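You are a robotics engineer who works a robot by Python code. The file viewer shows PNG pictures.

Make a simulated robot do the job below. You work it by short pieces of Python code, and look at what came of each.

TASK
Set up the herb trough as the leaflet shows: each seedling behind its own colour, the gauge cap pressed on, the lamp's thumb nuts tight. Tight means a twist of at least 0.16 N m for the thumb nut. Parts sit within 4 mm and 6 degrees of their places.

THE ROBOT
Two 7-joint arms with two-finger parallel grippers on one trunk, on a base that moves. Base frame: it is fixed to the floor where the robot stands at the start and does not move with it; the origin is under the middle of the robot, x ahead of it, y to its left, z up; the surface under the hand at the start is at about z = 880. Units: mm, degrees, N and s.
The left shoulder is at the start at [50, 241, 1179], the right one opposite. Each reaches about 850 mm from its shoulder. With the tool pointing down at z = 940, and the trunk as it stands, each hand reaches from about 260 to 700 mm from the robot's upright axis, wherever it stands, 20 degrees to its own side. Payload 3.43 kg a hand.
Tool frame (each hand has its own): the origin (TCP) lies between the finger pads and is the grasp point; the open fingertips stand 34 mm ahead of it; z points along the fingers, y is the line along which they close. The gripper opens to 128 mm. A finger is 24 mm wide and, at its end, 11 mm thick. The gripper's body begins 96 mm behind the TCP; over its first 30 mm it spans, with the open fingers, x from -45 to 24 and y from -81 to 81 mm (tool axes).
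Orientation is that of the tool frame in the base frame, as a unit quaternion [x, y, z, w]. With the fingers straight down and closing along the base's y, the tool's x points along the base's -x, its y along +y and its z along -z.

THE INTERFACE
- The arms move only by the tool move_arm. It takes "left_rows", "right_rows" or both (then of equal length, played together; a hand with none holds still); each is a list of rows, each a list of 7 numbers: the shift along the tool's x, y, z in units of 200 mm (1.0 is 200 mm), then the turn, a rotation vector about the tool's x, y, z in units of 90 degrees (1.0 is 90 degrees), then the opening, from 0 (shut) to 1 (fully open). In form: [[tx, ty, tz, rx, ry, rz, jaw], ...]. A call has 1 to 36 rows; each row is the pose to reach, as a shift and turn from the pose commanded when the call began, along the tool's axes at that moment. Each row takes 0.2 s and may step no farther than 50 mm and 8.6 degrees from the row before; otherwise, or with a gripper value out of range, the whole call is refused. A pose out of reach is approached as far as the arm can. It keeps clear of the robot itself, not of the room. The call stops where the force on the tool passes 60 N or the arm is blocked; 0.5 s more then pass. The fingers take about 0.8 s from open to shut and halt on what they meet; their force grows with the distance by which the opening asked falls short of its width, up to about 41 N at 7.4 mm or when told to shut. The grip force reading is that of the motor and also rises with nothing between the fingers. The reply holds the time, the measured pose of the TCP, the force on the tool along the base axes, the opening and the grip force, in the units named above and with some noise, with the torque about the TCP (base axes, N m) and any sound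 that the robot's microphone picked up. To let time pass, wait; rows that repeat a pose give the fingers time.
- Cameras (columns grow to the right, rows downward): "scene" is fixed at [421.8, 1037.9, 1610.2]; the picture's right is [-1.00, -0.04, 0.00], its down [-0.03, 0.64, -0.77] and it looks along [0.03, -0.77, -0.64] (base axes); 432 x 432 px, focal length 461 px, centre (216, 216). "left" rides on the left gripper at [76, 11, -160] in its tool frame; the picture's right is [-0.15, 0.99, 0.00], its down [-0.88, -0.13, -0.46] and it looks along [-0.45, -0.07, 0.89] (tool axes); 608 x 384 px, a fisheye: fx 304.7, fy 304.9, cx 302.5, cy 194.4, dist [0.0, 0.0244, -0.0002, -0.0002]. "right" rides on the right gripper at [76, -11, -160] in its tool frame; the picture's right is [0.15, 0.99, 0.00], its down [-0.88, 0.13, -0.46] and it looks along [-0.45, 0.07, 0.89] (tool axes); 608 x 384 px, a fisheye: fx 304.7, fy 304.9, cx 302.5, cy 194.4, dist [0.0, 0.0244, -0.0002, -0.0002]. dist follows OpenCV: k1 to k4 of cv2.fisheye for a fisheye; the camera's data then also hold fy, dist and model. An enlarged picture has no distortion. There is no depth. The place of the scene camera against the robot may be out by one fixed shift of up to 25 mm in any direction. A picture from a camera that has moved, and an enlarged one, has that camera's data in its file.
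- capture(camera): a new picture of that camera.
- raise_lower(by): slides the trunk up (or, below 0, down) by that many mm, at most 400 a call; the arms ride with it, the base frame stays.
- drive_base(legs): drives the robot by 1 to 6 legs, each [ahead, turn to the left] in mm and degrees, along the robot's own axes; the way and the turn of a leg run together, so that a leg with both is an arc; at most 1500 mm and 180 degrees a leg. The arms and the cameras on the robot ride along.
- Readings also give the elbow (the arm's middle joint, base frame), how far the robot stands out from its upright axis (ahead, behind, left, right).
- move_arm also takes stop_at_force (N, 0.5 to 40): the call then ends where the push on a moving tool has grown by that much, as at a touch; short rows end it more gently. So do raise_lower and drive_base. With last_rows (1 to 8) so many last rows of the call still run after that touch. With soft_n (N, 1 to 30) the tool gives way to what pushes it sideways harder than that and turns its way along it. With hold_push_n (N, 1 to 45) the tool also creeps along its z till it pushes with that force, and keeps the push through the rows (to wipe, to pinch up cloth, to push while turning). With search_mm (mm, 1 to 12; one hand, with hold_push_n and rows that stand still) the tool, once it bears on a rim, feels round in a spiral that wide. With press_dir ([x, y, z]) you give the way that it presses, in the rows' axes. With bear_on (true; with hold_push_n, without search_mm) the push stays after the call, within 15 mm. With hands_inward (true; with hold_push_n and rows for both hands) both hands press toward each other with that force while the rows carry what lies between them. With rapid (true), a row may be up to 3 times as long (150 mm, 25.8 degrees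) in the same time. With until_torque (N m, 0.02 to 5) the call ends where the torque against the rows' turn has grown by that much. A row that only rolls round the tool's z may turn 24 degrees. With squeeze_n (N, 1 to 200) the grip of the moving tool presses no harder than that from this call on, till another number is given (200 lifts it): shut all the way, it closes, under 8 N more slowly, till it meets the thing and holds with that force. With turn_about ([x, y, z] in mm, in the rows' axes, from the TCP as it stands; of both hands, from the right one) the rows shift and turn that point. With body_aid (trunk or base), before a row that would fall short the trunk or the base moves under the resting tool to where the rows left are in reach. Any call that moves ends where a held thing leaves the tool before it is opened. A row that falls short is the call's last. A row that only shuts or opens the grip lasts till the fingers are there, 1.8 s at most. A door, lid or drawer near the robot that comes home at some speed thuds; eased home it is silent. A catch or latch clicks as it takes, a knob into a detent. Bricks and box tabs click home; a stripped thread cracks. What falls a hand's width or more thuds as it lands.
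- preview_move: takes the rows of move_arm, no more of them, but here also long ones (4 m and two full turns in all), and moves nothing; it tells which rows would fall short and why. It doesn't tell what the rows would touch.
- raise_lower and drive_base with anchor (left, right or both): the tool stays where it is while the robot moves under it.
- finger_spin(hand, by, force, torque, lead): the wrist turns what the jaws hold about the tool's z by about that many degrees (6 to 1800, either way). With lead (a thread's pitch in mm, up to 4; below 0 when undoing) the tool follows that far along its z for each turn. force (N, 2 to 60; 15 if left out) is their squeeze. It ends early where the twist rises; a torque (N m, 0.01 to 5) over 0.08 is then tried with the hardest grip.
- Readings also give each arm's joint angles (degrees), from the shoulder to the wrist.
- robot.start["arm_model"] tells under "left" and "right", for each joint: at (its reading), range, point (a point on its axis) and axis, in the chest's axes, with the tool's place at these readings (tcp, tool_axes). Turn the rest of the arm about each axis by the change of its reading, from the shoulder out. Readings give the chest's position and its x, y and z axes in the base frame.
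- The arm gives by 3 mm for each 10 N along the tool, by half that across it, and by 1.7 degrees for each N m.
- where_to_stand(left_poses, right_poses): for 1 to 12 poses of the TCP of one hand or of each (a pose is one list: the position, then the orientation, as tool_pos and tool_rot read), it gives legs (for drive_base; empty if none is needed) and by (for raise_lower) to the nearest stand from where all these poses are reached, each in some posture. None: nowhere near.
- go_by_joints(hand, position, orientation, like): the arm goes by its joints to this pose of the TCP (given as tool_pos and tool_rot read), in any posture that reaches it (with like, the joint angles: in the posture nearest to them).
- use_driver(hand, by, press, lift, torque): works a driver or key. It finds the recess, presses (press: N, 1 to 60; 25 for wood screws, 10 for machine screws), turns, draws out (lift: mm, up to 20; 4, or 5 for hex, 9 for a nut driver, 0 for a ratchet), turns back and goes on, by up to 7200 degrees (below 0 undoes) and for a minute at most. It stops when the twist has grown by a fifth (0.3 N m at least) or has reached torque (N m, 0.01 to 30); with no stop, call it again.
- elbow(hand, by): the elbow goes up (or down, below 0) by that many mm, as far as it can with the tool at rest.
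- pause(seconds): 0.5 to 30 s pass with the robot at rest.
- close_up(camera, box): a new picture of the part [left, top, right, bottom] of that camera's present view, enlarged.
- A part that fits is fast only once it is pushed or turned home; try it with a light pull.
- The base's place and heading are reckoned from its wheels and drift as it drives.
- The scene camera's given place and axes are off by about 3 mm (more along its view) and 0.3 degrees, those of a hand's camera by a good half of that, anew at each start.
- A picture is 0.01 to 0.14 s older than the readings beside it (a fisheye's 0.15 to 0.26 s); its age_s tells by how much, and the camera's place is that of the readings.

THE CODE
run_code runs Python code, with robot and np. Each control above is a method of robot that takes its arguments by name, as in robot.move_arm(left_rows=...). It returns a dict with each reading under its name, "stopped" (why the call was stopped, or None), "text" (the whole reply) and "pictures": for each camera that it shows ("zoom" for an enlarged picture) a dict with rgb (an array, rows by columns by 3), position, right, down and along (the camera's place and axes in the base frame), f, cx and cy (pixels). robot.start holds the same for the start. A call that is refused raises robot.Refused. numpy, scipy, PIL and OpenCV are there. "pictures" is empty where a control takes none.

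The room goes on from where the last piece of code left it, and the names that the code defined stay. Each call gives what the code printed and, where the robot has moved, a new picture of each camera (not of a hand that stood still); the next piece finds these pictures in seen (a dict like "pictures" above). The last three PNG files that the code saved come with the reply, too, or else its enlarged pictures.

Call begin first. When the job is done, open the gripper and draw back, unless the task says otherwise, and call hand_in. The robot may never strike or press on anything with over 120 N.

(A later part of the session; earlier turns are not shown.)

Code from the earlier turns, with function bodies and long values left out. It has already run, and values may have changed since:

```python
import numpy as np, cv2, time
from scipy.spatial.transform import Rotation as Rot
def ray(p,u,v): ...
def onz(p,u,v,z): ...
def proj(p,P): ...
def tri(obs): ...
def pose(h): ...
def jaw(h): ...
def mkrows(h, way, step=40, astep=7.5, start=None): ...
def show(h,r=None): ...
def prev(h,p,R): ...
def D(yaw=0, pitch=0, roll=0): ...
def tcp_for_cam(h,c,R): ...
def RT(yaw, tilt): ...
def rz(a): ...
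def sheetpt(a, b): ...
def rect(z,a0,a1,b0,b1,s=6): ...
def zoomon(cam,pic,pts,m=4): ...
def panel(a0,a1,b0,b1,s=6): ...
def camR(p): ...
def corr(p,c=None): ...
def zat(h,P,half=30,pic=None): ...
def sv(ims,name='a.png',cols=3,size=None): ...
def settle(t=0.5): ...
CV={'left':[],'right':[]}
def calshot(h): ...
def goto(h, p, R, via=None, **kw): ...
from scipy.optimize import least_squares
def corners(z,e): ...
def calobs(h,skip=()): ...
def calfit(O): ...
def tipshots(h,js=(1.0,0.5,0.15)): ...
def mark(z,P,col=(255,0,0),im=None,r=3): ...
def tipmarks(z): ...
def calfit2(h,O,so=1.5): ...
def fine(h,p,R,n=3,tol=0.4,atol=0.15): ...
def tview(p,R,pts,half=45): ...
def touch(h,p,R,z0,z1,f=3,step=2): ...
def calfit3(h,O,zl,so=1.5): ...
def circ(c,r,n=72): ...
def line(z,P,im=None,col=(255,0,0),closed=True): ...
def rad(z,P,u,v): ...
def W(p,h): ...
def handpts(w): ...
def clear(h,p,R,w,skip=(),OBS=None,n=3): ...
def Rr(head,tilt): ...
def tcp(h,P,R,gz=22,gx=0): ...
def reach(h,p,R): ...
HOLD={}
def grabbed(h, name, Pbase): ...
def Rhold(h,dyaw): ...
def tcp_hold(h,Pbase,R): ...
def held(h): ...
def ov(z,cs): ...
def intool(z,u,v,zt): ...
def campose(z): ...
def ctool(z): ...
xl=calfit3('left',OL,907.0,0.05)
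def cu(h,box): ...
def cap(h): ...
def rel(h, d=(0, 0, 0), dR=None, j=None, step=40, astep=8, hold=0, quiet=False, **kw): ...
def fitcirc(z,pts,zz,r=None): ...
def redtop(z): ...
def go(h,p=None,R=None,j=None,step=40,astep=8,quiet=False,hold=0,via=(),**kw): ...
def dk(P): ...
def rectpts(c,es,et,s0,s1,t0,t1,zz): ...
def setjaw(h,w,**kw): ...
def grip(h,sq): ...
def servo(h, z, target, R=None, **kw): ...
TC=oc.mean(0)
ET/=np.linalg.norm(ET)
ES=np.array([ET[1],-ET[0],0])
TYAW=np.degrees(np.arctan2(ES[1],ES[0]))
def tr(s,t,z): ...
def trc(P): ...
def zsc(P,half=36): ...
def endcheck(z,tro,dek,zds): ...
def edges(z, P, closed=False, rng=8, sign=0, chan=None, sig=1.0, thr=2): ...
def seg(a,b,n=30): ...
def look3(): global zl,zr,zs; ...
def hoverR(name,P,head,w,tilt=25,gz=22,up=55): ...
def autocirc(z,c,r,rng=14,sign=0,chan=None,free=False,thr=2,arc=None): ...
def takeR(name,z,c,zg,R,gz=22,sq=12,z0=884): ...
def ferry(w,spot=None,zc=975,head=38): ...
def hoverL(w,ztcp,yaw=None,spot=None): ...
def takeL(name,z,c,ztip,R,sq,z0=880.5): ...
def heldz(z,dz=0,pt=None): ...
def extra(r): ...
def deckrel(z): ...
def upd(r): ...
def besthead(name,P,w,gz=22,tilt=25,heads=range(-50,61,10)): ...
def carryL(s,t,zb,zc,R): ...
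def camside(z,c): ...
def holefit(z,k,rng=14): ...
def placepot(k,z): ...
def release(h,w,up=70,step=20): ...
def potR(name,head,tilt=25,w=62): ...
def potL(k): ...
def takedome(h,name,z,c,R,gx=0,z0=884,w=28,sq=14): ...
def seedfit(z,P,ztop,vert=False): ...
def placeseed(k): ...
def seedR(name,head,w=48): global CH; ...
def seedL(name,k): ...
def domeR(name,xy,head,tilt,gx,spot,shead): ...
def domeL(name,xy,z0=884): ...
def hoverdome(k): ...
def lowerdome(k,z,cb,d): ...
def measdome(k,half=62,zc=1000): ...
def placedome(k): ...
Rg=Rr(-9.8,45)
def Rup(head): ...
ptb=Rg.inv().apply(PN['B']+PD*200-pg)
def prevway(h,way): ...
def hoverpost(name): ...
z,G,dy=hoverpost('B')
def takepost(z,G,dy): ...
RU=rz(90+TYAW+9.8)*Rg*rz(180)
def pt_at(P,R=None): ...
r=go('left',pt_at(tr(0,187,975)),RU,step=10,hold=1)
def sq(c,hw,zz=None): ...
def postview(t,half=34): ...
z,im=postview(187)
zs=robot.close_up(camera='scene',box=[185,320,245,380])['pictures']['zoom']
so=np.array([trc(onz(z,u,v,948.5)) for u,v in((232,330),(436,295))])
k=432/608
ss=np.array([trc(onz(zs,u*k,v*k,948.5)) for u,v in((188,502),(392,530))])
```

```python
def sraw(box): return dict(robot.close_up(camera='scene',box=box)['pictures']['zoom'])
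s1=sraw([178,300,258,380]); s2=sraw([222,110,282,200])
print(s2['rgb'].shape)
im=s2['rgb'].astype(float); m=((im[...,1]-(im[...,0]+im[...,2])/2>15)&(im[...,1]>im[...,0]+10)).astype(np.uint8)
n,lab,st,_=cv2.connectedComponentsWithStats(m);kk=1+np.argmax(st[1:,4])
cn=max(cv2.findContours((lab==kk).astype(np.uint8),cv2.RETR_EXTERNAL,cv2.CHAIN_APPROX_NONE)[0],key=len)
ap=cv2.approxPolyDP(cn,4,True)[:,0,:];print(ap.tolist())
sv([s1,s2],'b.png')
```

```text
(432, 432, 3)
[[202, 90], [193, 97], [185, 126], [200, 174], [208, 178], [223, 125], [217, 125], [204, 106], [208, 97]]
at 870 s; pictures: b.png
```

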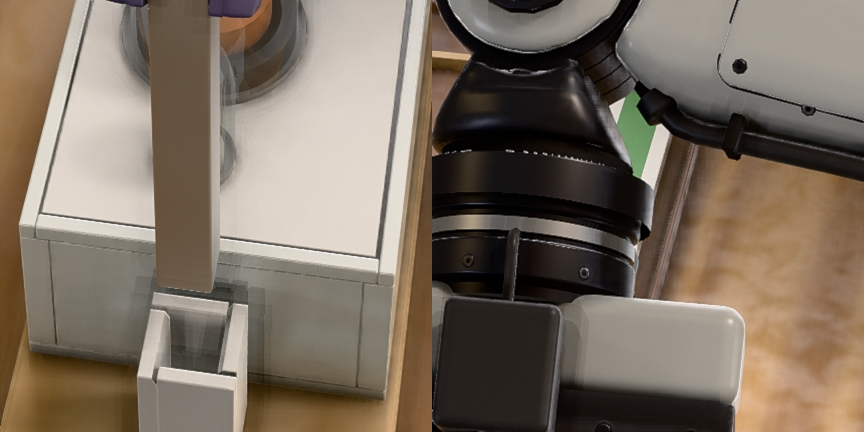

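```python
pts=[((19.5,225),tr(55.3,165,962)),((395,274),tr(-55.3,165,962)),((30,350),tr(55.3,165,892.8)),((385,398),tr(-55.3,165,892.8)),((138,371),tr(13.6,201,948.7)),((236,386),tr(-14,201,948.7))]
def shs(p,d): q=dict(p);q['position']=np.array(p['position'])+d;return q
f=least_squares(lambda d:np.concatenate([proj(shs(s1,d),P)[0]-uv for uv,P in pts]),np.zeros(3));SSH=f.x;print(SSH,f.fun)
s1c=shs(s1,SSH);zsc_=shs(zs,SSH)
zl=dict(z);zl['position']=z['position']+ES*1.3-ET*0.9
for zb_ in(973,975,977,979,981):
    po=np.array([trc(onz(zl,u,v,zb_)) for u,v in((240,324),(371,301))]); ps=np.array([trc(onz(zsc_,u*k,v*k,zb_)) for u,v in((224,333),(327,347))])
    print(zb_,'hand',po.mean(0)+[0,8,0],np.linalg.norm(po[0]-po[1]).round(2),'scene',ps.mean(0)-[0,8,0],np.linalg.norm(ps[0]-ps[1]).round(2))
zt_=shs(sraw([180,235,245,300]),SSH)
p,R=z['tool'];top=heldz(z)+[0,0,200]
im=line(zt_,sq(top,8),col=(0,255,255)); line(zt_,circ(top+[0,0,18],3),im,(255,0,0)); mark(zt_,p+R.apply([[x,y,34] for x in(-12,12) for y in(-8,8)]),(255,255,0),im)
sv([cv2.resize(im,(648,648))],'b.png')
```

```text
[  8.   -5.2 -25.5] [ 1.6 -4.8 -0.9 -3.1  1.5  2.1 -1.8  4.2  1.1  1.6 -1.4  0.2]
973 hand [  2. 187. 973.] 15.97 scene [  2.5 179.8 973. ] 15.75
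975 hand [  1.9 185.3 975. ] 15.82 scene [  2.2 181.1 975. ] 15.7
977 hand [  1.7 183.6 977. ] 15.66 scene [  2.  182.5 977. ] 15.65
979 hand [  1.6 181.8 979. ] 15.51 scene [  1.8 183.8 979. ] 15.59
981 hand [  1.5 180.1 981. ] 15.36 scene [  1.5 185.1 981. ] 15.54
at 870 s; pictures: b.png
```

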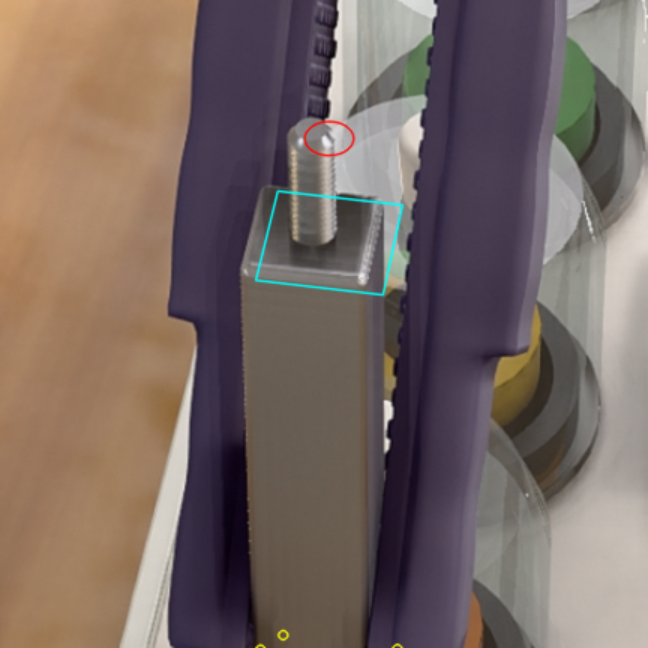

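```python
dR=Rot.from_rotvec(ES*np.radians(0.8))
arm=heldz(z)-z['tool'][0]; sw=dR.apply(arm)-arm; print(trc(TC+sw))
rel('left',ES*(-1.8)+ET*3.5-sw,dR=dR,hold=1)
r=rel('left',[0,0,-24],step=4,stop_at_force=2.5); settle()
z,im=postview(187,30)
zs=shs(sraw([190,330,240,380]),SSH)
sv([z,cv2.resize(zs['rgb'],(608,608),interpolation=cv2.INTER_CUBIC)])
```

```text
[  0.    2.1 962.3]
left t 871.1 pos [ 446.4  602.2 1122.9] z [0.081, 0.711, -0.699] y [-0.993, 0.117, 0.003] F [0.4, -0.4, -0.2] T [-0.01, 0.0, 0.02] w 14.8 gf 40.6 stop: None
left t 873.0 pos [ 445.5  603.6 1098.8] z [0.081, 0.711, -0.699] y [-0.993, 0.117, 0.003] F [0.6, -0.4, -0.5] T [-0.03, 0.01, -0.02] w 14.8 gf 41.3 stop: None
bottom [ -1.6 190.1 951.4] [-0.0007, 0.0136, -0.9999]
at 873 s; pictures: scene, left, a.png
```

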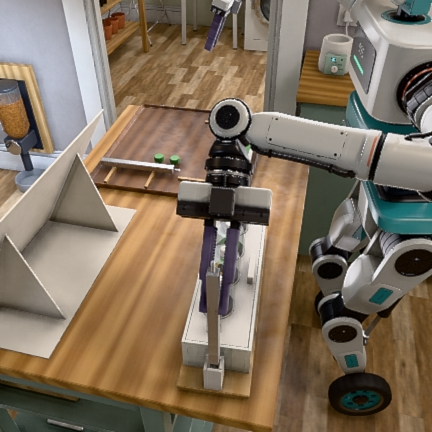

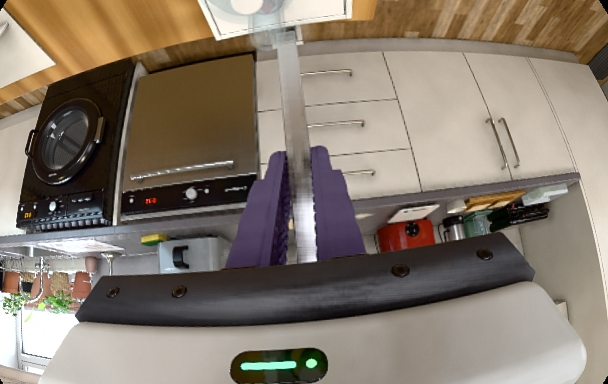

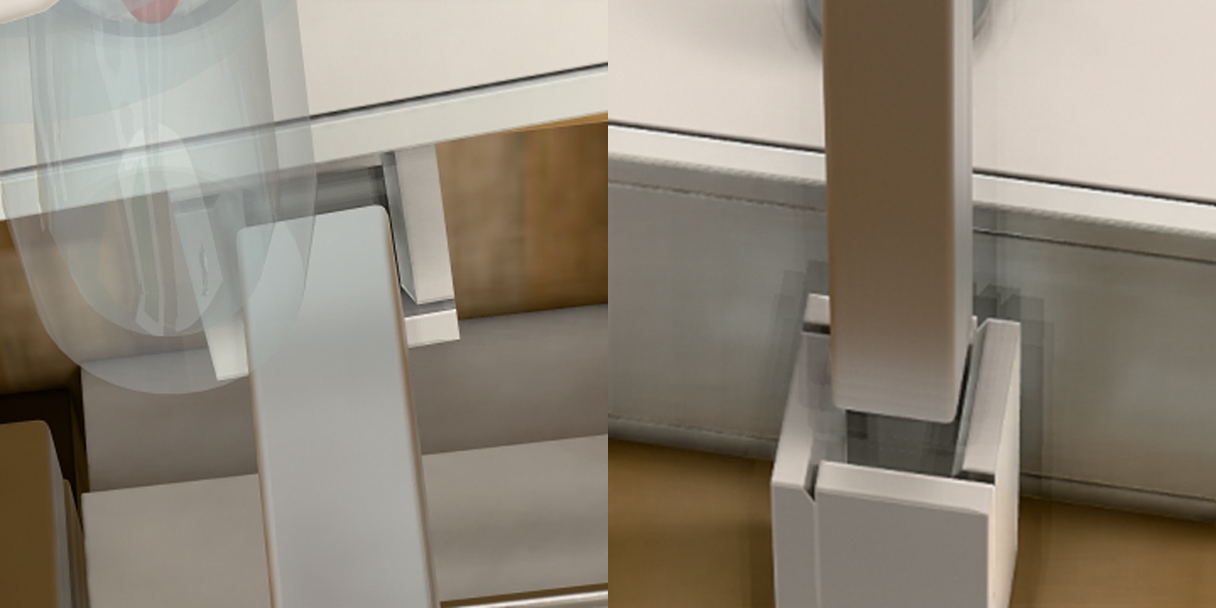

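```python
so=np.array([trc(onz(z,u,v,948.5)) for u,v in((218,381),(459,338))]).mean(0)
ss=np.array([trc(onz(zs,u*k,v*k,948.5)) for u,v in((163,482),(380,514))]).mean(0);print(so,ss)
for zb_ in(951,953,955,957):
    po=np.array([trc(onz(z,u,v,zb_)) for u,v in((236,228),(387,204))]).mean(0); ps=np.array([trc(onz(zs,u*k,v*k,zb_)) for u,v in((225,407),(350,423))]).mean(0)
    print(zb_,'hand',(po+[0,8,0]-(so-[0,14,0]))[:2],'scene',(ps-ss+[0,6,0])[:2])
```

```text
[ -1.4 203.2 948.5] [  0.  202.1 948.5]
951 hand [-0.2  0.6] scene [-0.4 -4.5]
953 hand [-0.3 -1.2] scene [-0.6 -3.2]
955 hand [-0.4 -3. ] scene [-0.8 -1.9]
957 hand [-0.5 -4.7] scene [-1.  -0.7]
at 873 s; pictures: none, as the robot has not moved
```

```python
rel('left',ES*0.5+ET*2.0,hold=1,quiet=True)
r=rel('left',[0,0,-18],step=1.5,stop_at_force=3); r=settle(); print(trc(held('left')),r['left_mean force'],r['left_torque'])
if held('left')[2]<936:
    r=rel('left',[0,0,-50],step=2,stop_at_force=4); r=settle(); print(trc(held('left')),r['left_mean force'],r['left_torque'])
zs=shs(sraw([185,330,245,390]),SSH); sv([zs])
```

```text
left t 876.9 pos [ 445.2  604.2 1080.8] z [0.086, 0.712, -0.697] y [-0.993, 0.12, -0.0] F [0.5, -1.2, -0.7] T [-0.05, -0.07, -0.02] w 14.8 gf 40.9 stop: None
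[ -1.7 191.2 933.4] [0.72, -0.01, -0.59] [0.01, -0.04, -0.03]
left t 882.7 pos [ 445.9  604.6 1038.4] z [0.083, 0.712, -0.698] y [-0.993, 0.117, 0.002] F [-0.7, 1.3, -0.2] T [0.06, 0.0, 0.01] w 14.8 gf 40.6 stop: stopped in row 24 (left hand): the force on the tool changed by as much as was asked; the commanded pose now lies on the row's line, as far along as the tool got
[ -1.2 191.7 890.9] [0.13, 1.03, 0.25] [0.08, 0.02, 0.04]
at 883 s; pictures: scene, left, a.png
```

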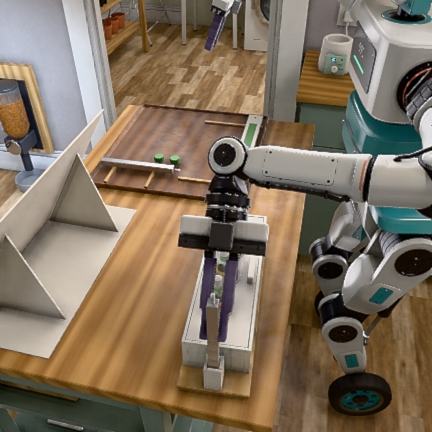

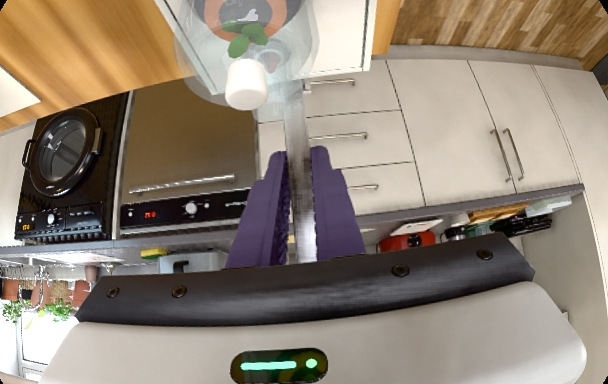

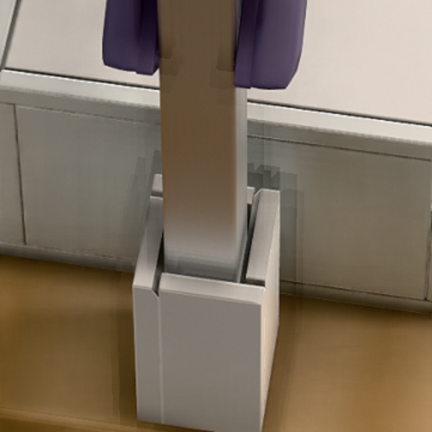

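```python
r=rel('left',[0,0,-9],step=0.8,stop_at_force=15); r=settle(); print(trc(held('left')),r['left_mean force'],r['left_torque'])
```

```text
left t 886.1 pos [ 445.7  604.4 1038.3] z [0.083, 0.715, -0.695] y [-0.993, 0.116, 0.0] F [-0.8, -0.9, 3.2] T [0.05, 0.01, 0.01] w 14.8 gf 41.3 stop: stopped in row 12 (left hand): the force on the tool changed by as much as was asked; the commanded pose now lies on the row's line, as far along as the tool got
[ -1.3 192.1 890.9] [-0.17, 0.13, 2.73] [0.09, 0.02, 0.03]
at 887 s; pictures: scene
```

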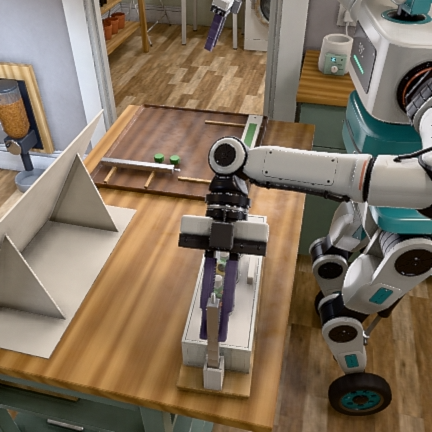

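```python
def leavepost():
    rel('left',[0,0,0.7],quiet=True)
    rel('left',j=34/128,hold=2,quiet=True); setjaw('left',34)
    R=pose('left')[1]; rel('left',R.apply([0,0,-45])+[0,0,15],step=12,quiet=True); rel('left',R.apply([0,0,-30])+[0,0,60],step=20)
leavepost()
zs=shs(sraw([165,260,265,390]),SSH)
go('left',pt_at(tr(0,-150,1030)),RU,quiet=True)
go('left',[520,80,1170],rz(30)*Rg*rz(180),quiet=True)
go('left',[560,20,1120],Rg*rz(180),quiet=True)
go('left',[560,20,1120],Rg*rz(90),quiet=True)
r=go('left',[560,20,1100],Rg); print(r['left_joint angles'])
z,G,dy=hoverpost('A');print(G,dy)
sv([zs],'b.png')
```

```text
jaw left 34.1
left t 891.2 pos [ 440.   551.7 1164.5] z [0.082, 0.714, -0.695] y [-0.993, 0.116, 0.002] F [0.9, -0.9, 0.7] T [-0.02, 0.04, -0.01] w 34.1 gf 0.1 stop: None
left t 902.5 pos [ 561.5   20.4 1101.8] z [0.693, -0.127, -0.71] y [-0.175, -0.985, 0.006] F [0.8, 0.5, 0.0] T [0.01, -0.02, -0.01] w 34.1 gf 0.0 stop: None
[103.8, 23.1, -92.6, 105.1, -120.3, 76.6, 77.4]
jaw left 30.1
left t 905.2 pos [637.4  18.6 968.6] z [0.696, -0.125, -0.707] y [-0.174, -0.985, 0.003] F [-0.5, 0.0, -0.5] T [0.03, -0.03, -0.03] w 30.1 gf 0.1 stop: None
-1 [-7.4477, -0.0] 29 30
1 [8.2478, 0.0015] 30 30
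end 200.40420867782382
[657.3  15.8 899. ] 0.0442565290093694
at 905 s; pictures: scene, left, a.png, b.png
```

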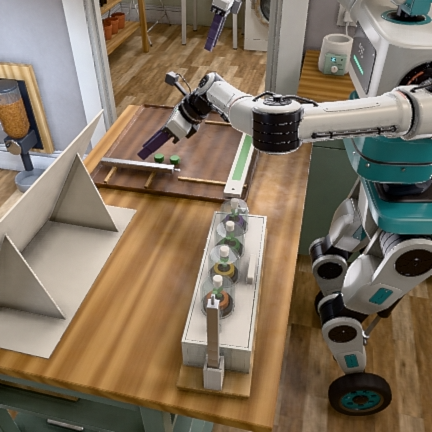

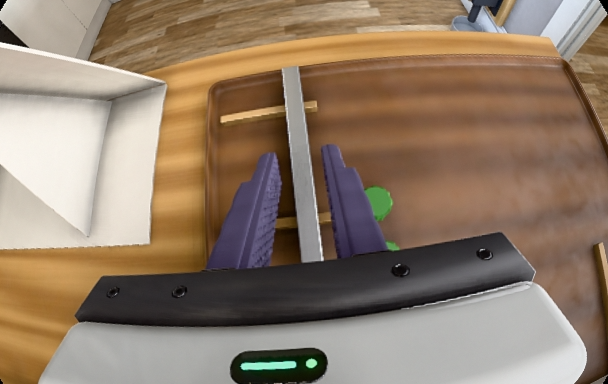

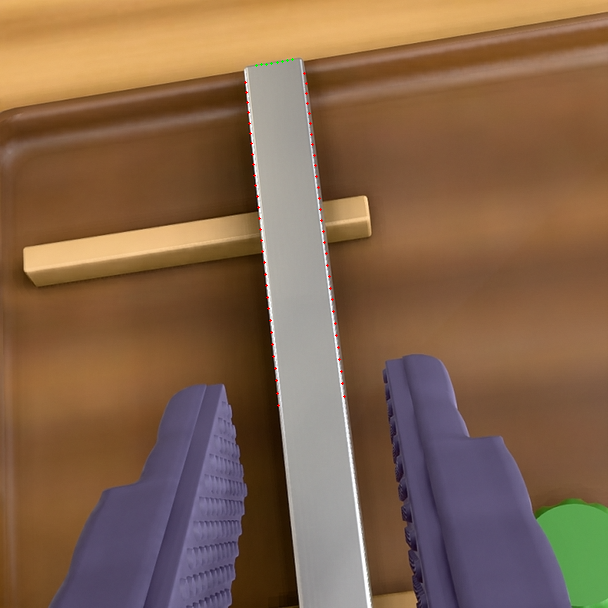

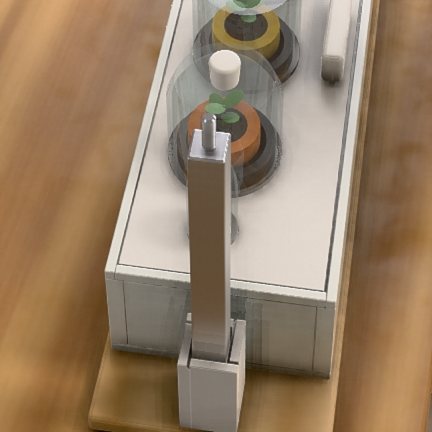

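```python
RU2=Rot.from_rotvec(ES*np.radians(0.8))*RU
ptb2=ptb+RU2.inv().apply(ET*(-4.4)+[0,0,2.7]); print(ptb,ptb2)
za,zb,zc=takepost(z,G,dy)
HOLD['left']['pt']=ptb2.copy(); RU=RU2
go('left',[520,80,1170],rz(30)*Rg*rz(180),quiet=True)
r=go('left',pt_at(tr(0,-240,1010)),RU); print(r['left_joint angles'],r['left_elbow'])
r=go('left',pt_at(tr(0,-187,990)),RU,step=12,quiet=True)
r=go('left',pt_at(tr(0,-187,960)),RU,step=8,hold=1); settle(); print(r['left_joint angles'],r['left_elbow'])
z,im=postview(-187,32)
zs=shs(sraw([215,185,265,235]),SSH)
sv([z,im,cv2.resize(zs['rgb'],(608,608),interpolation=cv2.INTER_CUBIC)])
```

```text
[ 88.5  -0.  120.5] [ 89.6  -0.  115.5]
left t 909.1 pos [636.4  20.2 921.1] z [0.697, -0.116, -0.708] y [-0.17, -0.985, -0.006] F [-0.4, 0.4, -0.1] T [0.0, 0.01, 0.02] w 14.7 gf 41.2 stop: None
[0.36, 0.04, -1.11] [-0.01, 0.06, -0.04]
left t 919.8 pos [ 559.7   18.5 1139.6] z [0.694, -0.118, -0.71] y [0.168, 0.986, 0.0] F [0.8, 0.1, -0.8] T [0.02, 0.02, 0.0] w 14.7 gf 41.1 stop: None
[125.1, 19.4, -110.2, 103.1, -104.4, 62.9, -99.1]
left t 923.6 pos [ 396.6  179.6 1154.8] z [0.084, 0.716, -0.693] y [-0.993, 0.114, -0.002] F [0.4, -0.4, -1.1] T [-0.01, -0.04, -0.03] w 14.7 gf 40.7 stop: None
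[141.0, 6.8, -123.9, 101.4, -61.4, 105.8, -28.1] [253.7, 261.3, 1431.9]
left t 926.2 pos [ 402.7  233.7 1104.1] z [0.085, 0.711, -0.698] y [-0.993, 0.116, -0.003] F [-0.9, -0.1, 0.3] T [0.02, 0.0, -0.01] w 14.7 gf 41.0 stop: None
[138.4, 13.3, -130.5, 110.1, -68.5, 98.5, -25.7] [261.7, 299.8, 1417.4]
bottom [   0.3 -187.1  959.9] [0.005, 0.0095, -0.9999]
at 927 s; pictures: scene, left, a.png
```

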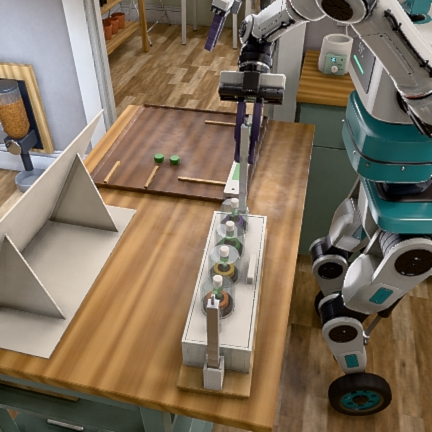

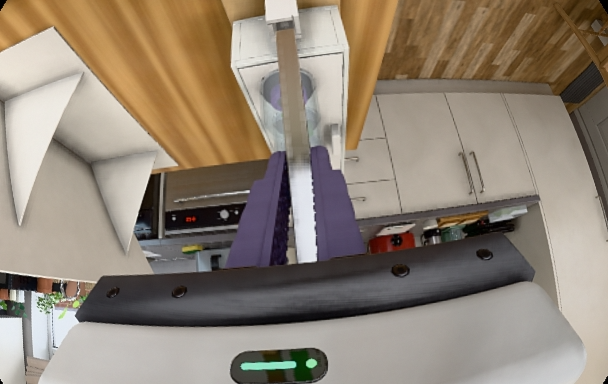

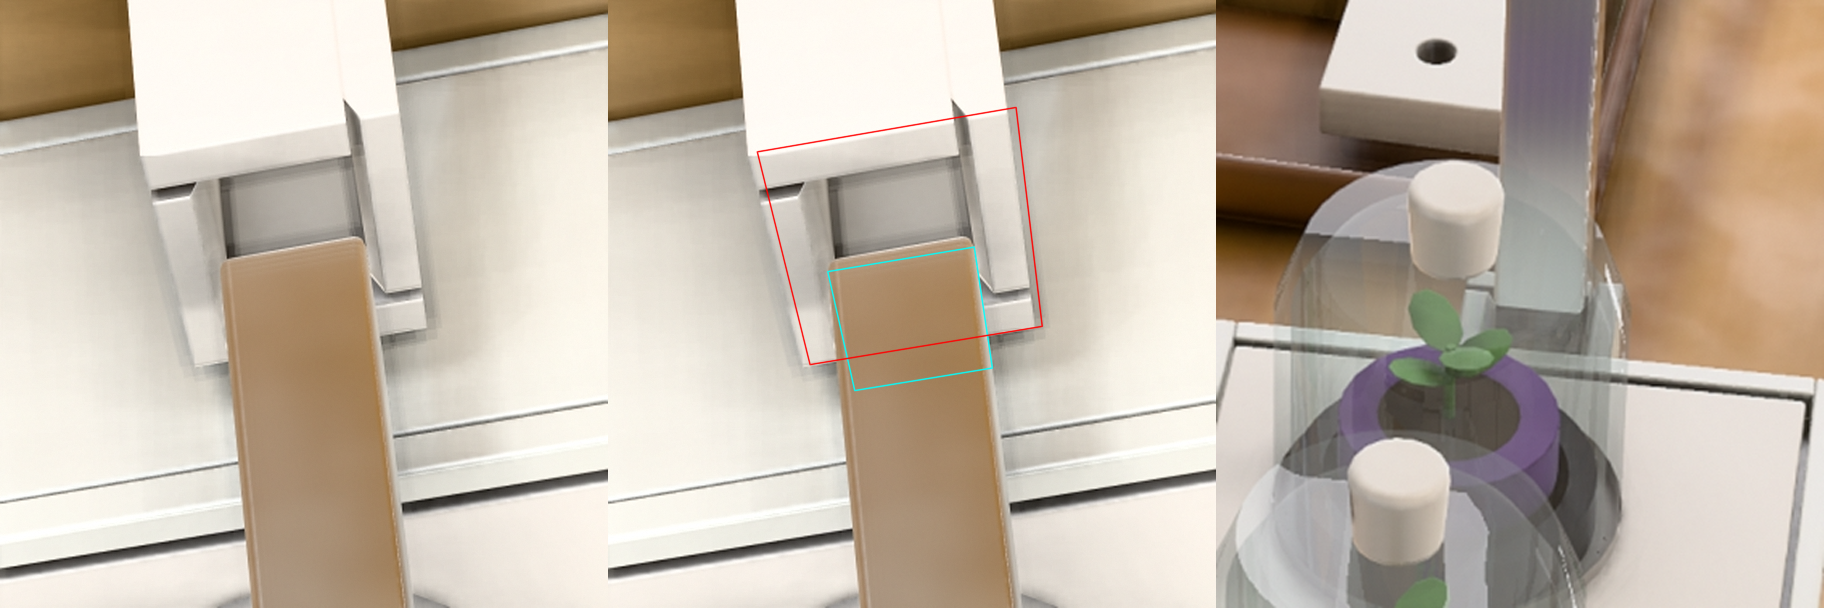

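```python
so=np.array([trc(onz(z,u,v,948.5)) for u,v in((140,156),(396,111),(426,327),(194,366))]);print(so);so=so.mean(0)
ss=np.array([trc(onz(zs,u*k,v*k,948.5)) for u,v in((249,273),(406,286))]);print(ss);ss=ss.mean(0)+[0,14,0]
for zb_ in(957,959,961,963):
    po=np.array([trc(onz(z,u,v,zb_)) for u,v in((220,261),(362,235))]).mean(0); ps=np.array([trc(onz(zs,u*k,v*k,zb_)) for u,v in((281,305),(369,314))]).mean(0)
    print(zb_,'hand',(po+[0,8,0]-so)[:2],'scene',(ps-[0,8,0]-ss)[:2])
```

```text
[[  15.1 -200.7  948.5]
 [ -12.7 -200.8  948.5]
 [ -13.  -173.1  948.5]
 [  15.  -173.   948.5]]
[[  15.3 -203.9  948.5]
 [ -13.3 -204.6  948.5]]
957 hand [-0.6  0.9] scene [-1.5 -2.8]
959 hand [-0.7 -0.9] scene [-1.7 -0.3]
961 hand [-0.9 -2.6] scene [-1.9  2.1]
963 hand [-1.  -4.3] scene [-2.1  4.6]
at 927 s; pictures: none, as the robot has not moved
```

```python
rel('left',ES*0.9+ET*0.6,hold=1,quiet=True)
r=rel('left',[0,0,-24],step=1.5,stop_at_force=3); r=settle(); print(trc(held('left')),r['left_mean force'],r['left_torque'])
if held('left')[2]<939:
    r=rel('left',[0,0,-50],step=2,stop_at_force=4); r=settle(); print(trc(held('left')),r['left_mean force'],r['left_torque'])
    if held('left')[2]<897:
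        r=rel('left',[0,0,-9],step=0.8,stop_at_force=12); r=settle(); print(trc(held('left')),r['left_mean force'],r['left_torque'])
```

```text
left t 930.9 pos [ 403.2  234.5 1080.6] z [0.085, 0.709, -0.7] y [-0.993, 0.116, -0.003] F [-0.2, 0.3, -0.6] T [-0.07, 0.04, -0.01] w 14.7 gf 41.3 stop: None
[   0.8 -185.6  935.7] [-0.24, -0.34, -0.94] [0.0, -0.03, -0.02]
left t 936.4 pos [ 402.   233.3 1040.6] z [0.085, 0.711, -0.698] y [-0.993, 0.116, -0.003] F [0.0, 0.6, 0.2] T [0.06, 0.0, -0.02] w 14.7 gf 41.2 stop: stopped in row 23 (left hand): the force on the tool changed by as much as was asked; the commanded pose now lies on the row's line, as far along as the tool got
[  -0.1 -186.7  895.8] [-0.12, 0.05, 0.25] [0.05, 0.01, 0.0]
left t 939.0 pos [ 402.3  233.2 1040.5] z [0.084, 0.71, -0.699] y [-0.993, 0.116, -0.002] F [-0.4, 0.8, 0.3] T [0.04, 0.09, -0.01] w 14.7 gf 41.4 stop: stopped in row 8 (left hand): the force on the tool changed by as much as was asked; the commanded pose now lies on the row's line, as far along as the tool got
[   0.1 -186.7  895.8] [-0.23, 0.24, 0.21] [0.02, 0.08, 0.01]
at 939 s; pictures: scene, left
```

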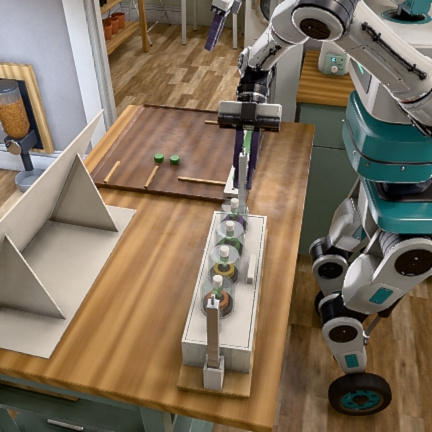

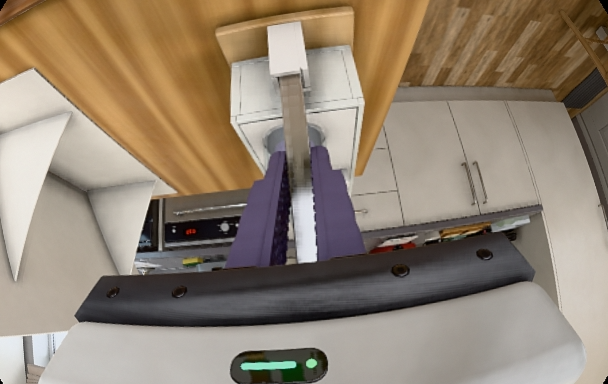

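```python
leavepost()
r=go('left',tr(0,-270,1200),D(90+TYAW),j=1.0); print(r['left_joint angles'])
SV={}
for t in(-187,187):
    SV[t]=[]
    for dt in(70,-40):
        r=go('left',tr(10,t+dt,1185),D(90+TYAW),quiet=True); settle(); assert np.linalg.norm(pose('left')[0]-tr(10,t+dt,1185))<6,r['text']
        SV[t].append(zat('left',tr(0,t,1102),22))
print(r['left_joint angles'])
sv(SV[-187]+SV[187],cols=2)
```

```text
jaw left 34.1
left t 944.0 pos [ 395.7  179.5 1168.8] z [0.085, 0.71, -0.7] y [-0.993, 0.118, -0.001] F [0.2, 0.9, -0.3] T [0.01, -0.03, -0.02] w 34.1 gf 0.0 stop: None
left t 945.7 pos [ 395.2  171.2 1198.3] z [0.004, -0.002, -1.0] y [-0.993, 0.119, -0.004] F [-0.5, -0.3, 0.0] T [0.0, 0.01, -0.02] w 127.9 gf 0.1 stop: None
[140.3, 37.0, -111.0, 99.8, -50.0, 95.3, -39.7]
Traceback (most recent call last):
  File "code111", line 7, in <module>
    r=go('left',tr(10,t+dt,1185),D(90+TYAW),quiet=True); settle(); assert np.linalg.norm(pose('left')[0]-tr(10,t+dt,1185))<6,r['text']
                                                                          ^^^^^^^^^^^^^^^^^^^^^^^^^^^^^^^^^^^^^^^^^^^^^^^^^^
AssertionError: time_s: 951.9
left_tool_pos: [459.4, 635.3, 1184.0]
left_tool_rot: [-0.663, 0.749, -0.001, -0.001]
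left_ft_force: [1.5, -0.9, -0.7]
left_torque: [-0.03, 0.01, 0.01]
left_grip_width: 127.9
left_gripper_force: 0.0
left_joint angles: [121.0, 42.8, -127.6, 6.3, -72.2, 110.5, -137.7]
left_elbow: [258.9, 440.7, 1310.2]
left hand out of reach, approached as far as the arm can: row 12 (row 12: the arm is stretched; short by 18.0 mm and 0.0 degrees)
right_tool_pos: [498.4, -429.5, 1087.7]
right_tool_rot: [0.977, -0.128, 0.172, 0.022]
right_ft_force: [-0.1, -0.2, 0.4]
right_torque: [-0.01, -0.02, -0.02]
right_grip_width: 30.4
right_gripper_force: 0.1
right_joint angles: [117.6, 72.2, -103.2, 100.0, -92.8, 86.6, 41.8]
right_elbow: [153.8, -529.5, 1245.9]
left joints allow a turn about the tool's z of: [40.0, -310.0]
trunk travel left (down, up): [-369.0, 32.0]
robot x, y, heading: [-0.9, 1.3, 0.3]
stands out: [541.0, 280.0, 685.0, 592.0]
chest position: [0.0, -0.2, 1197.5]
chest axes: [[1.0, 0.0, 0.0001], [0.0, 1.0, -0.0001], [-0.0001, 0.0001, 1.0]]
at 952 s; pictures: scene, left, 1252_zoom.png, 1256_zoom.png
```

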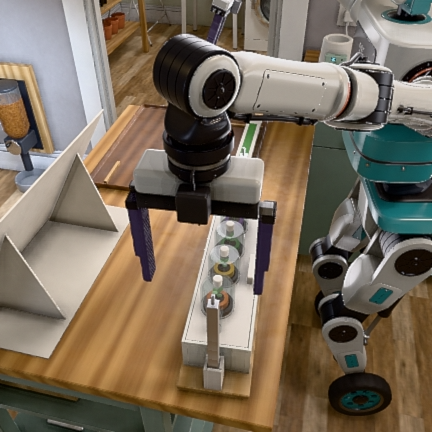

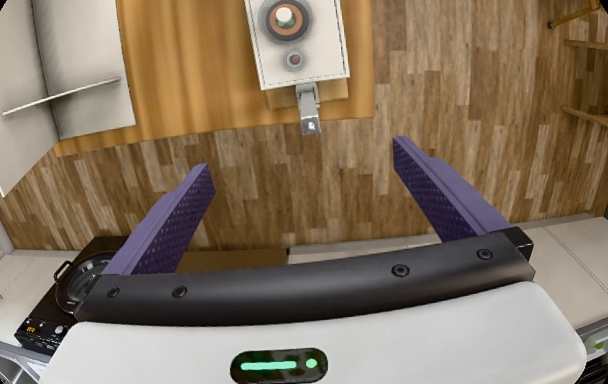

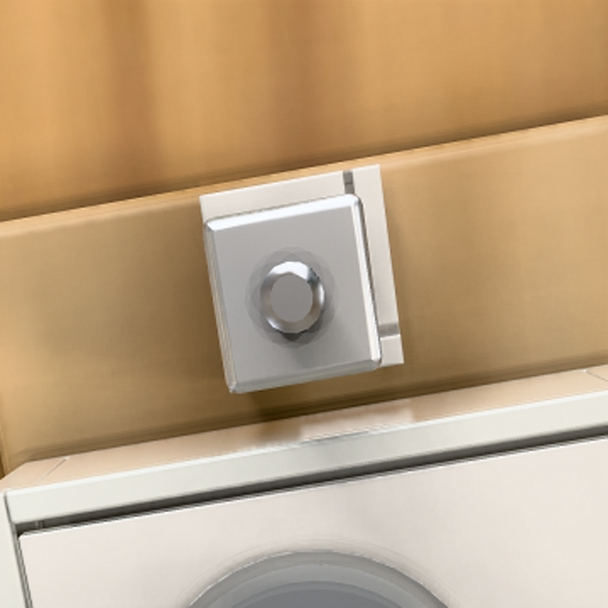

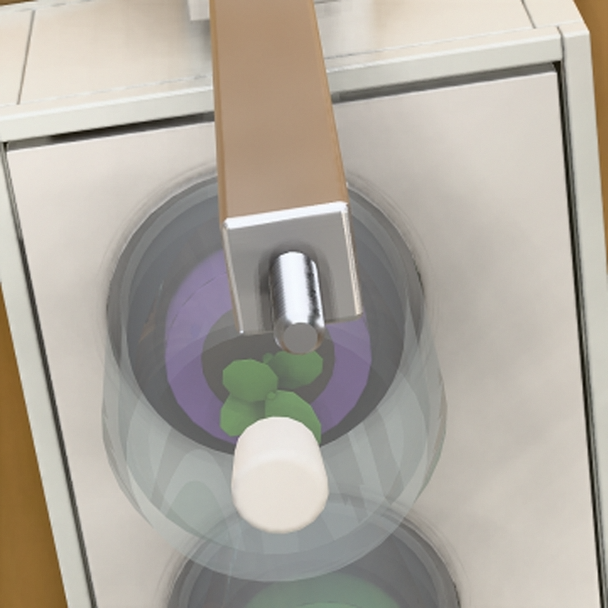

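```python
SV[187]=[zat('left',tr(0,187,1102),22)]
r=go('left',tr(10,187-75,1185),D(90+TYAW)); settle()
SV[187].append(zat('left',tr(0,187,1102),22))
a,b=SV[-187]
print('near tip',*[(trc(X),e) for X,e in [tri([(a,292,298),(b,300,336)])]])
print('near corners',[trc(tri(o)[0]) for o in([(a,204,221),(b,224,219)],[(a,359,194),(b,346,202)],[(a,383,368),(b,362,315)])])
sv(SV[187],cols=2)
```

```text
left t 953.8 pos [ 451.1  550.8 1183. ] z [-0.001, 0.007, -1.0] y [-0.993, 0.121, 0.002] F [-0.7, 0.1, 0.4] T [0.0, 0.03, -0.02] w 127.9 gf 0.0 stop: None
near tip (array([   1. , -188.2, 1112.9]), array([0.1, 0.1]))
near corners [array([   8.4, -195.9, 1094.4]), array([  -6.5, -196. , 1094.5]), array([  -6.8, -180.4, 1093.3])]
at 954 s; pictures: scene, left, a.png
```

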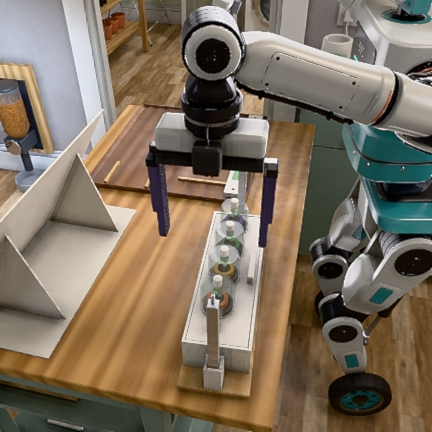

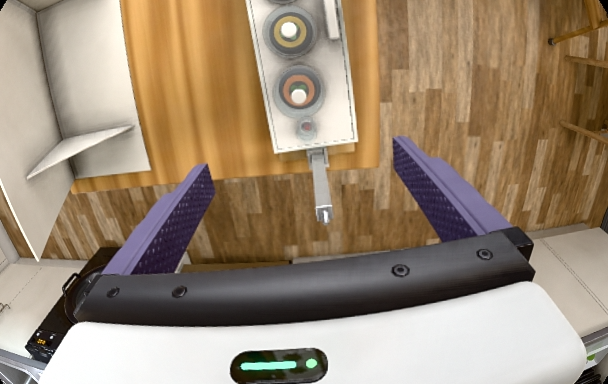

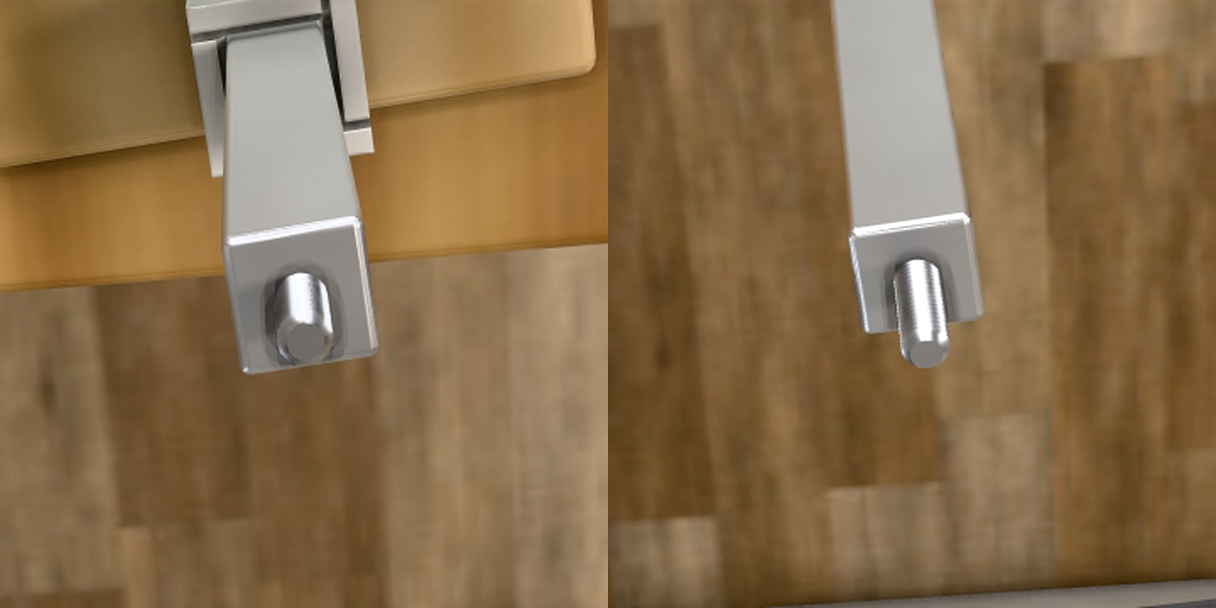

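```python
a,b=SV[187]
X,e=tri([(a,306,342),(b,319,354)]);print('far tip',trc(X),e, 'at 1112.9:',trc(onz(a,306,342,1112.9)),trc(onz(b,319,354,1112.9)))
print([trc(tri(o)[0]) for o in([(a,224,238),(b,242,232)],[(a,360,216),(b,362,213)],[(a,378,354),(b,376,320)])])
GCl=xl[6:18].reshape(4,3); LC=GCl.mean(0); LT=GCl[0]+GCl[1]-GCl[2]-GCl[3];LT[2]=0;LT/=np.linalg.norm(LT);LS=np.array([LT[1],-LT[0],0]);LYAW=np.degrees(np.arctan2(LS[1],LS[0]));print(LC,LYAW)
def lk(P): return np.array([(P-LC)@LS,(P-LC)@LT])
ims=[]
for vi,e in((1,0),(7,0),(5,0),(4,0),(4,1),(3,1),(6,1)):
    z=corr(CV['left'][vi][1][e]); sg=1 if e==0 else -1
    g=np.mean([lk(onz(z,u,v,907.1)) for i,u,v in corners(z,e)],0)
    c,r=autocirc(z,LC+LT*sg*186.5,4,rng=12,free=True); print('   ',vi,e,'green',g,'hole-green',lk(c)-g); ims.append(ov(z,[(c,r,(255,0,0))]))
z=corr(CV['left'][2][1][0]); print('outline',[lk(onz(z,u*608/300,v*608/300,907.1)) for u,v in((106,279),(212,266))])
sv(ims,cols=4,size=300)
```

```text
far tip [  -0.8  187.7 1113.5] [0.7 0.7] at 1112.9: [  -0.   187.9 1112.9] [  -1.5  188.  1112.9]
[array([   6.7,  179.9, 1095.5]), array([  -8.4,  180. , 1094.5]), array([  -8.4,  195. , 1095.9])]
[393.2 -72.2 907.2] -9.66173761725555
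circle [424.47, 111.81, 907.16] r 3.98 inliers 72 / 72
    1 0 green [  0.1 149.4] hole-green [-0.1 37.3]
circle [424.22, 112.75, 907.16] r 3.69 inliers 72 / 72
    7 0 green [ -0.5 149.2] hole-green [ 0.1 38.3]
circle [423.89, 111.13, 907.16] r 3.98 inliers 72 / 72
    5 0 green [ -0.5 148.7] hole-green [-0.  37.2]
circle [424.59, 112.22, 907.16] r 4.0 inliers 71 / 72
    4 0 green [  0.1 149.7] hole-green [-0.1 37.4]
circle [361.51, -255.82, 907.16] r 4.02 inliers 67 / 72
    4 1 green [  -0.1 -148.9] hole-green [ -0.3 -37.4]
circle [361.8, -256.58, 907.16] r 4.02 inliers 68 / 72
    3 1 green [   0.3 -149.8] hole-green [ -0.3 -37.2]
circle [361.77, -255.75, 907.16] r 4.01 inliers 72 / 72
    6 1 green [  -0.2 -149.1] hole-green [  0.  -37.1]
outline [array([ 20.1, 203.6]), array([-21. , 203.7])]
at 954 s; pictures: a.png
```

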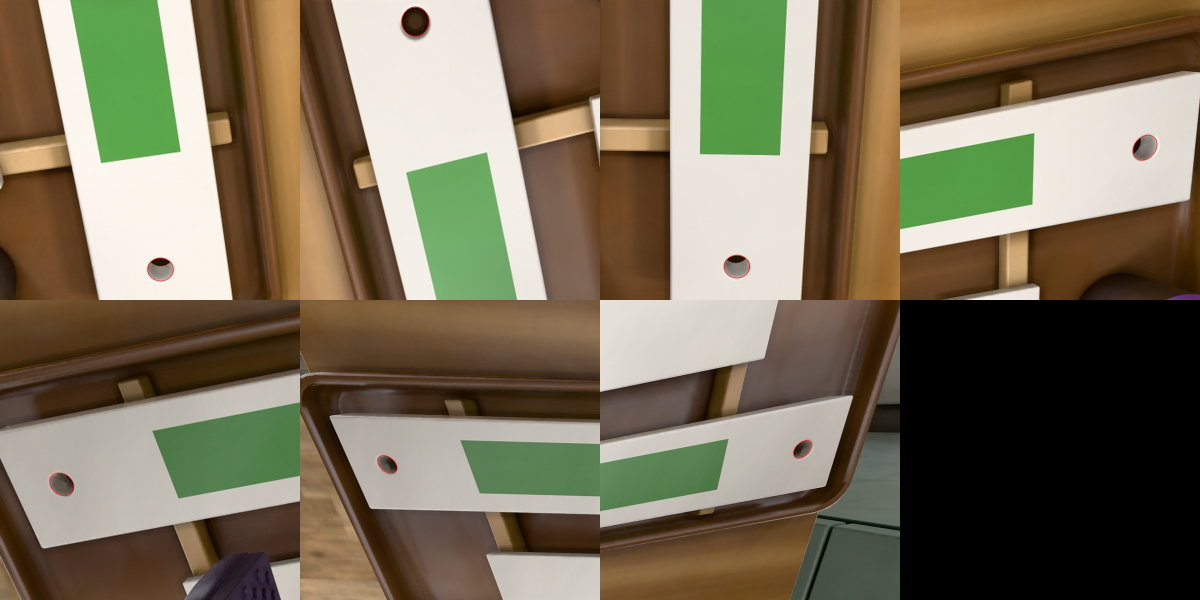

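```python
RL=D(90+LYAW)
go('left',tr(0,-280,1200),D(90+TYAW),quiet=True)
go('left',[LC[0],LC[1],1100],RL,j=56/128,quiet=True)
go('left',[LC[0],LC[1],1060],RL,hold=1); setjaw('left',56); settle()
def greenline(z,c,ls,lt,zz,t0,t1):
    out=[]
    for sg in(-1,1):
        e,i=edges(z,seg(c+ls*sg*11.9+lt*t0,c+ls*sg*11.9+lt*t1,40),rng=10,chan=[1,0,0],thr=5)
        P=np.array([onz(z,u,v,zz) for u,v in e])-c; s=P@ls;t=P@lt
        f=least_squares(lambda x:x[0]+x[1]*t-s,[11.9*sg,0],loss='cauchy',f_scale=.15); out.append(f.x)
    out=np.array(out); m=out.mean(0); print('green edges',out.round(4).tolist()); return m[0],-np.degrees(m[1])
pic=cap('left'); z=cu('left',[200,0,400,250])
ds,dy=greenline(z,LC,LS,LT,907.1,-100,100); print(ds,dy,lk(z['tool'][0]))
sv([z],size=450)
```

```text
left t 959.7 pos [ 394.9  -73.2 1058.2] z [0.0, 0.003, -1.0] y [-0.987, 0.162, 0.0] F [-0.1, -0.2, -1.0] T [0.02, -0.02, 0.03] w 56.2 gf 0.0 stop: None
jaw left 56.2
green edges [[-11.6767, -0.0008], [12.0903, -0.0013]]
0.20682250879727881 0.06085704706888632 [2.5 0.1]
at 960 s; pictures: scene, left, a.png
```

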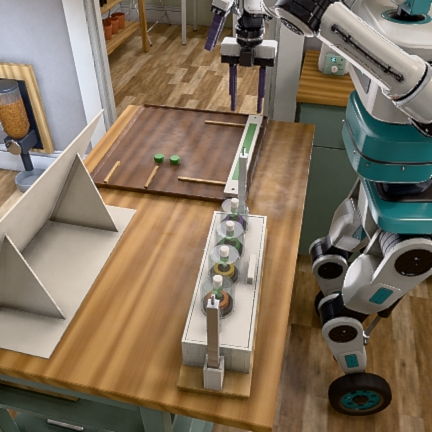

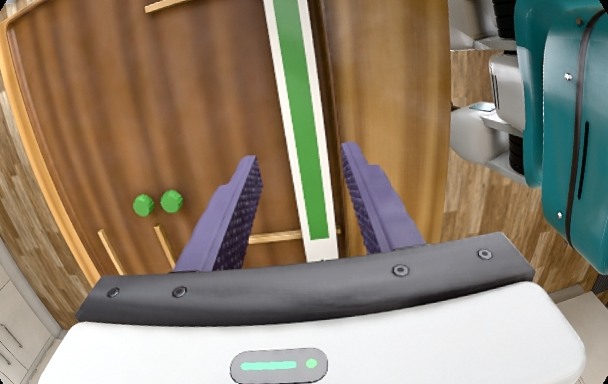

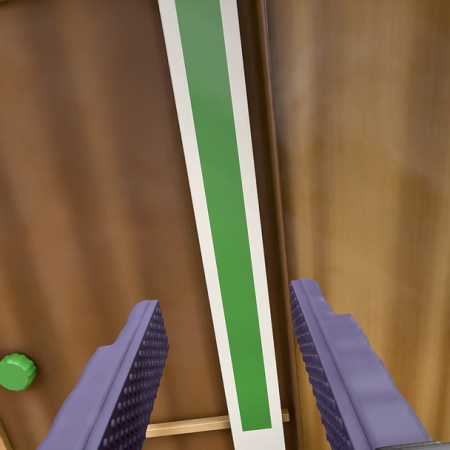

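```python
G=LC+LS*ds
setjaw('left',52)
servo('left',z,[G[0],G[1],960],rz(dy)*RL,step=18,quiet=True); settle()
z=cu('left',[200,0,400,250]); ds,dy=greenline(z,LC,LS,LT,907.1,-100,80); print(ds,dy,lk(z['tool'][0]),z['tool'][0][2])
G=LC+LS*ds
servo('left',z,[G[0],G[1],950],rz(dy)*RL,quiet=True)
r=rel('left',[0,0,-20.5],step=3,stop_at_force=3)
grip('left',200)
za=cu('left',[200,0,400,250]); print(lk(za['tool'][0]),za['tool'][0][2],za['tool'][1].apply([0,0,1]).round(4).tolist())
rel('left',[0,0,30],step=6,quiet=True); r=settle(); print(r['left_mean force'],r['left_torque'])
zb=cu('left',[200,0,400,250])
def lampintool(z,zt):
    p,R=z['tool'];out=[]
    for sg in(-1,1):
        e,i=edges(z,p+R.apply(seg([105,sg*11.9,zt],[25,sg*11.9,zt],30)),rng=10,chan=[1,0,0],thr=5)
        P=np.array([intool(z,u,v,zt) for u,v in e]); f=np.polyfit(P[:,0],P[:,1],1); out.append(f)
    out=np.array(out); print('centre y',out.mean(0)[1].round(2),'yaw',np.degrees(out.mean(0)[0]).round(3),'width',(out[1,1]-out[0,1]).round(2),'taper',(out[1,0]-out[0,0]).round(4)); return out
_=lampintool(za,22.4);_=lampintool(zb,22.4)
sv([za,zb],size=400)
```

```text
jaw left 52.5
green edges [[-12.5459, 0.0013], [11.2206, 0.0008]]
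-0.6626324398193377 -0.05971535321679957 [-1.3  0.4] 959.442133946221
left t 966.4 pos [392.4 -72.2 929.4] z [-0.0, -0.003, -1.0] y [-0.986, 0.169, -0.0] F [-0.3, 0.4, 0.6] T [-0.02, 0.05, 0.02] w 52.5 gf 0.2 stop: stopped in row 7 (left hand): the force on the tool changed by as much as was asked; the commanded pose now lies on the row's line, as far along as the tool got
left t 968.1 pos [392.3 -72.2 929.6] z [-0.0, -0.003, -1.0] y [-0.986, 0.169, -0.0] F [-0.4, -0.5, 0.0] T [0.03, 0.01, 0.0] w 41.3 gf 41.2 stop: None
[-1.1  1.1] 931.4237019416877 [-0.0017, -0.0032, -1.0]
[-0.47, -0.28, -1.56] [0.03, -0.03, 0.01]
centre y 0.18 yaw -0.076 width 23.6 taper 0.0002
centre y 0.18 yaw -0.075 width 23.6 taper 0.0002
at 970 s; pictures: scene, left, a.png
```

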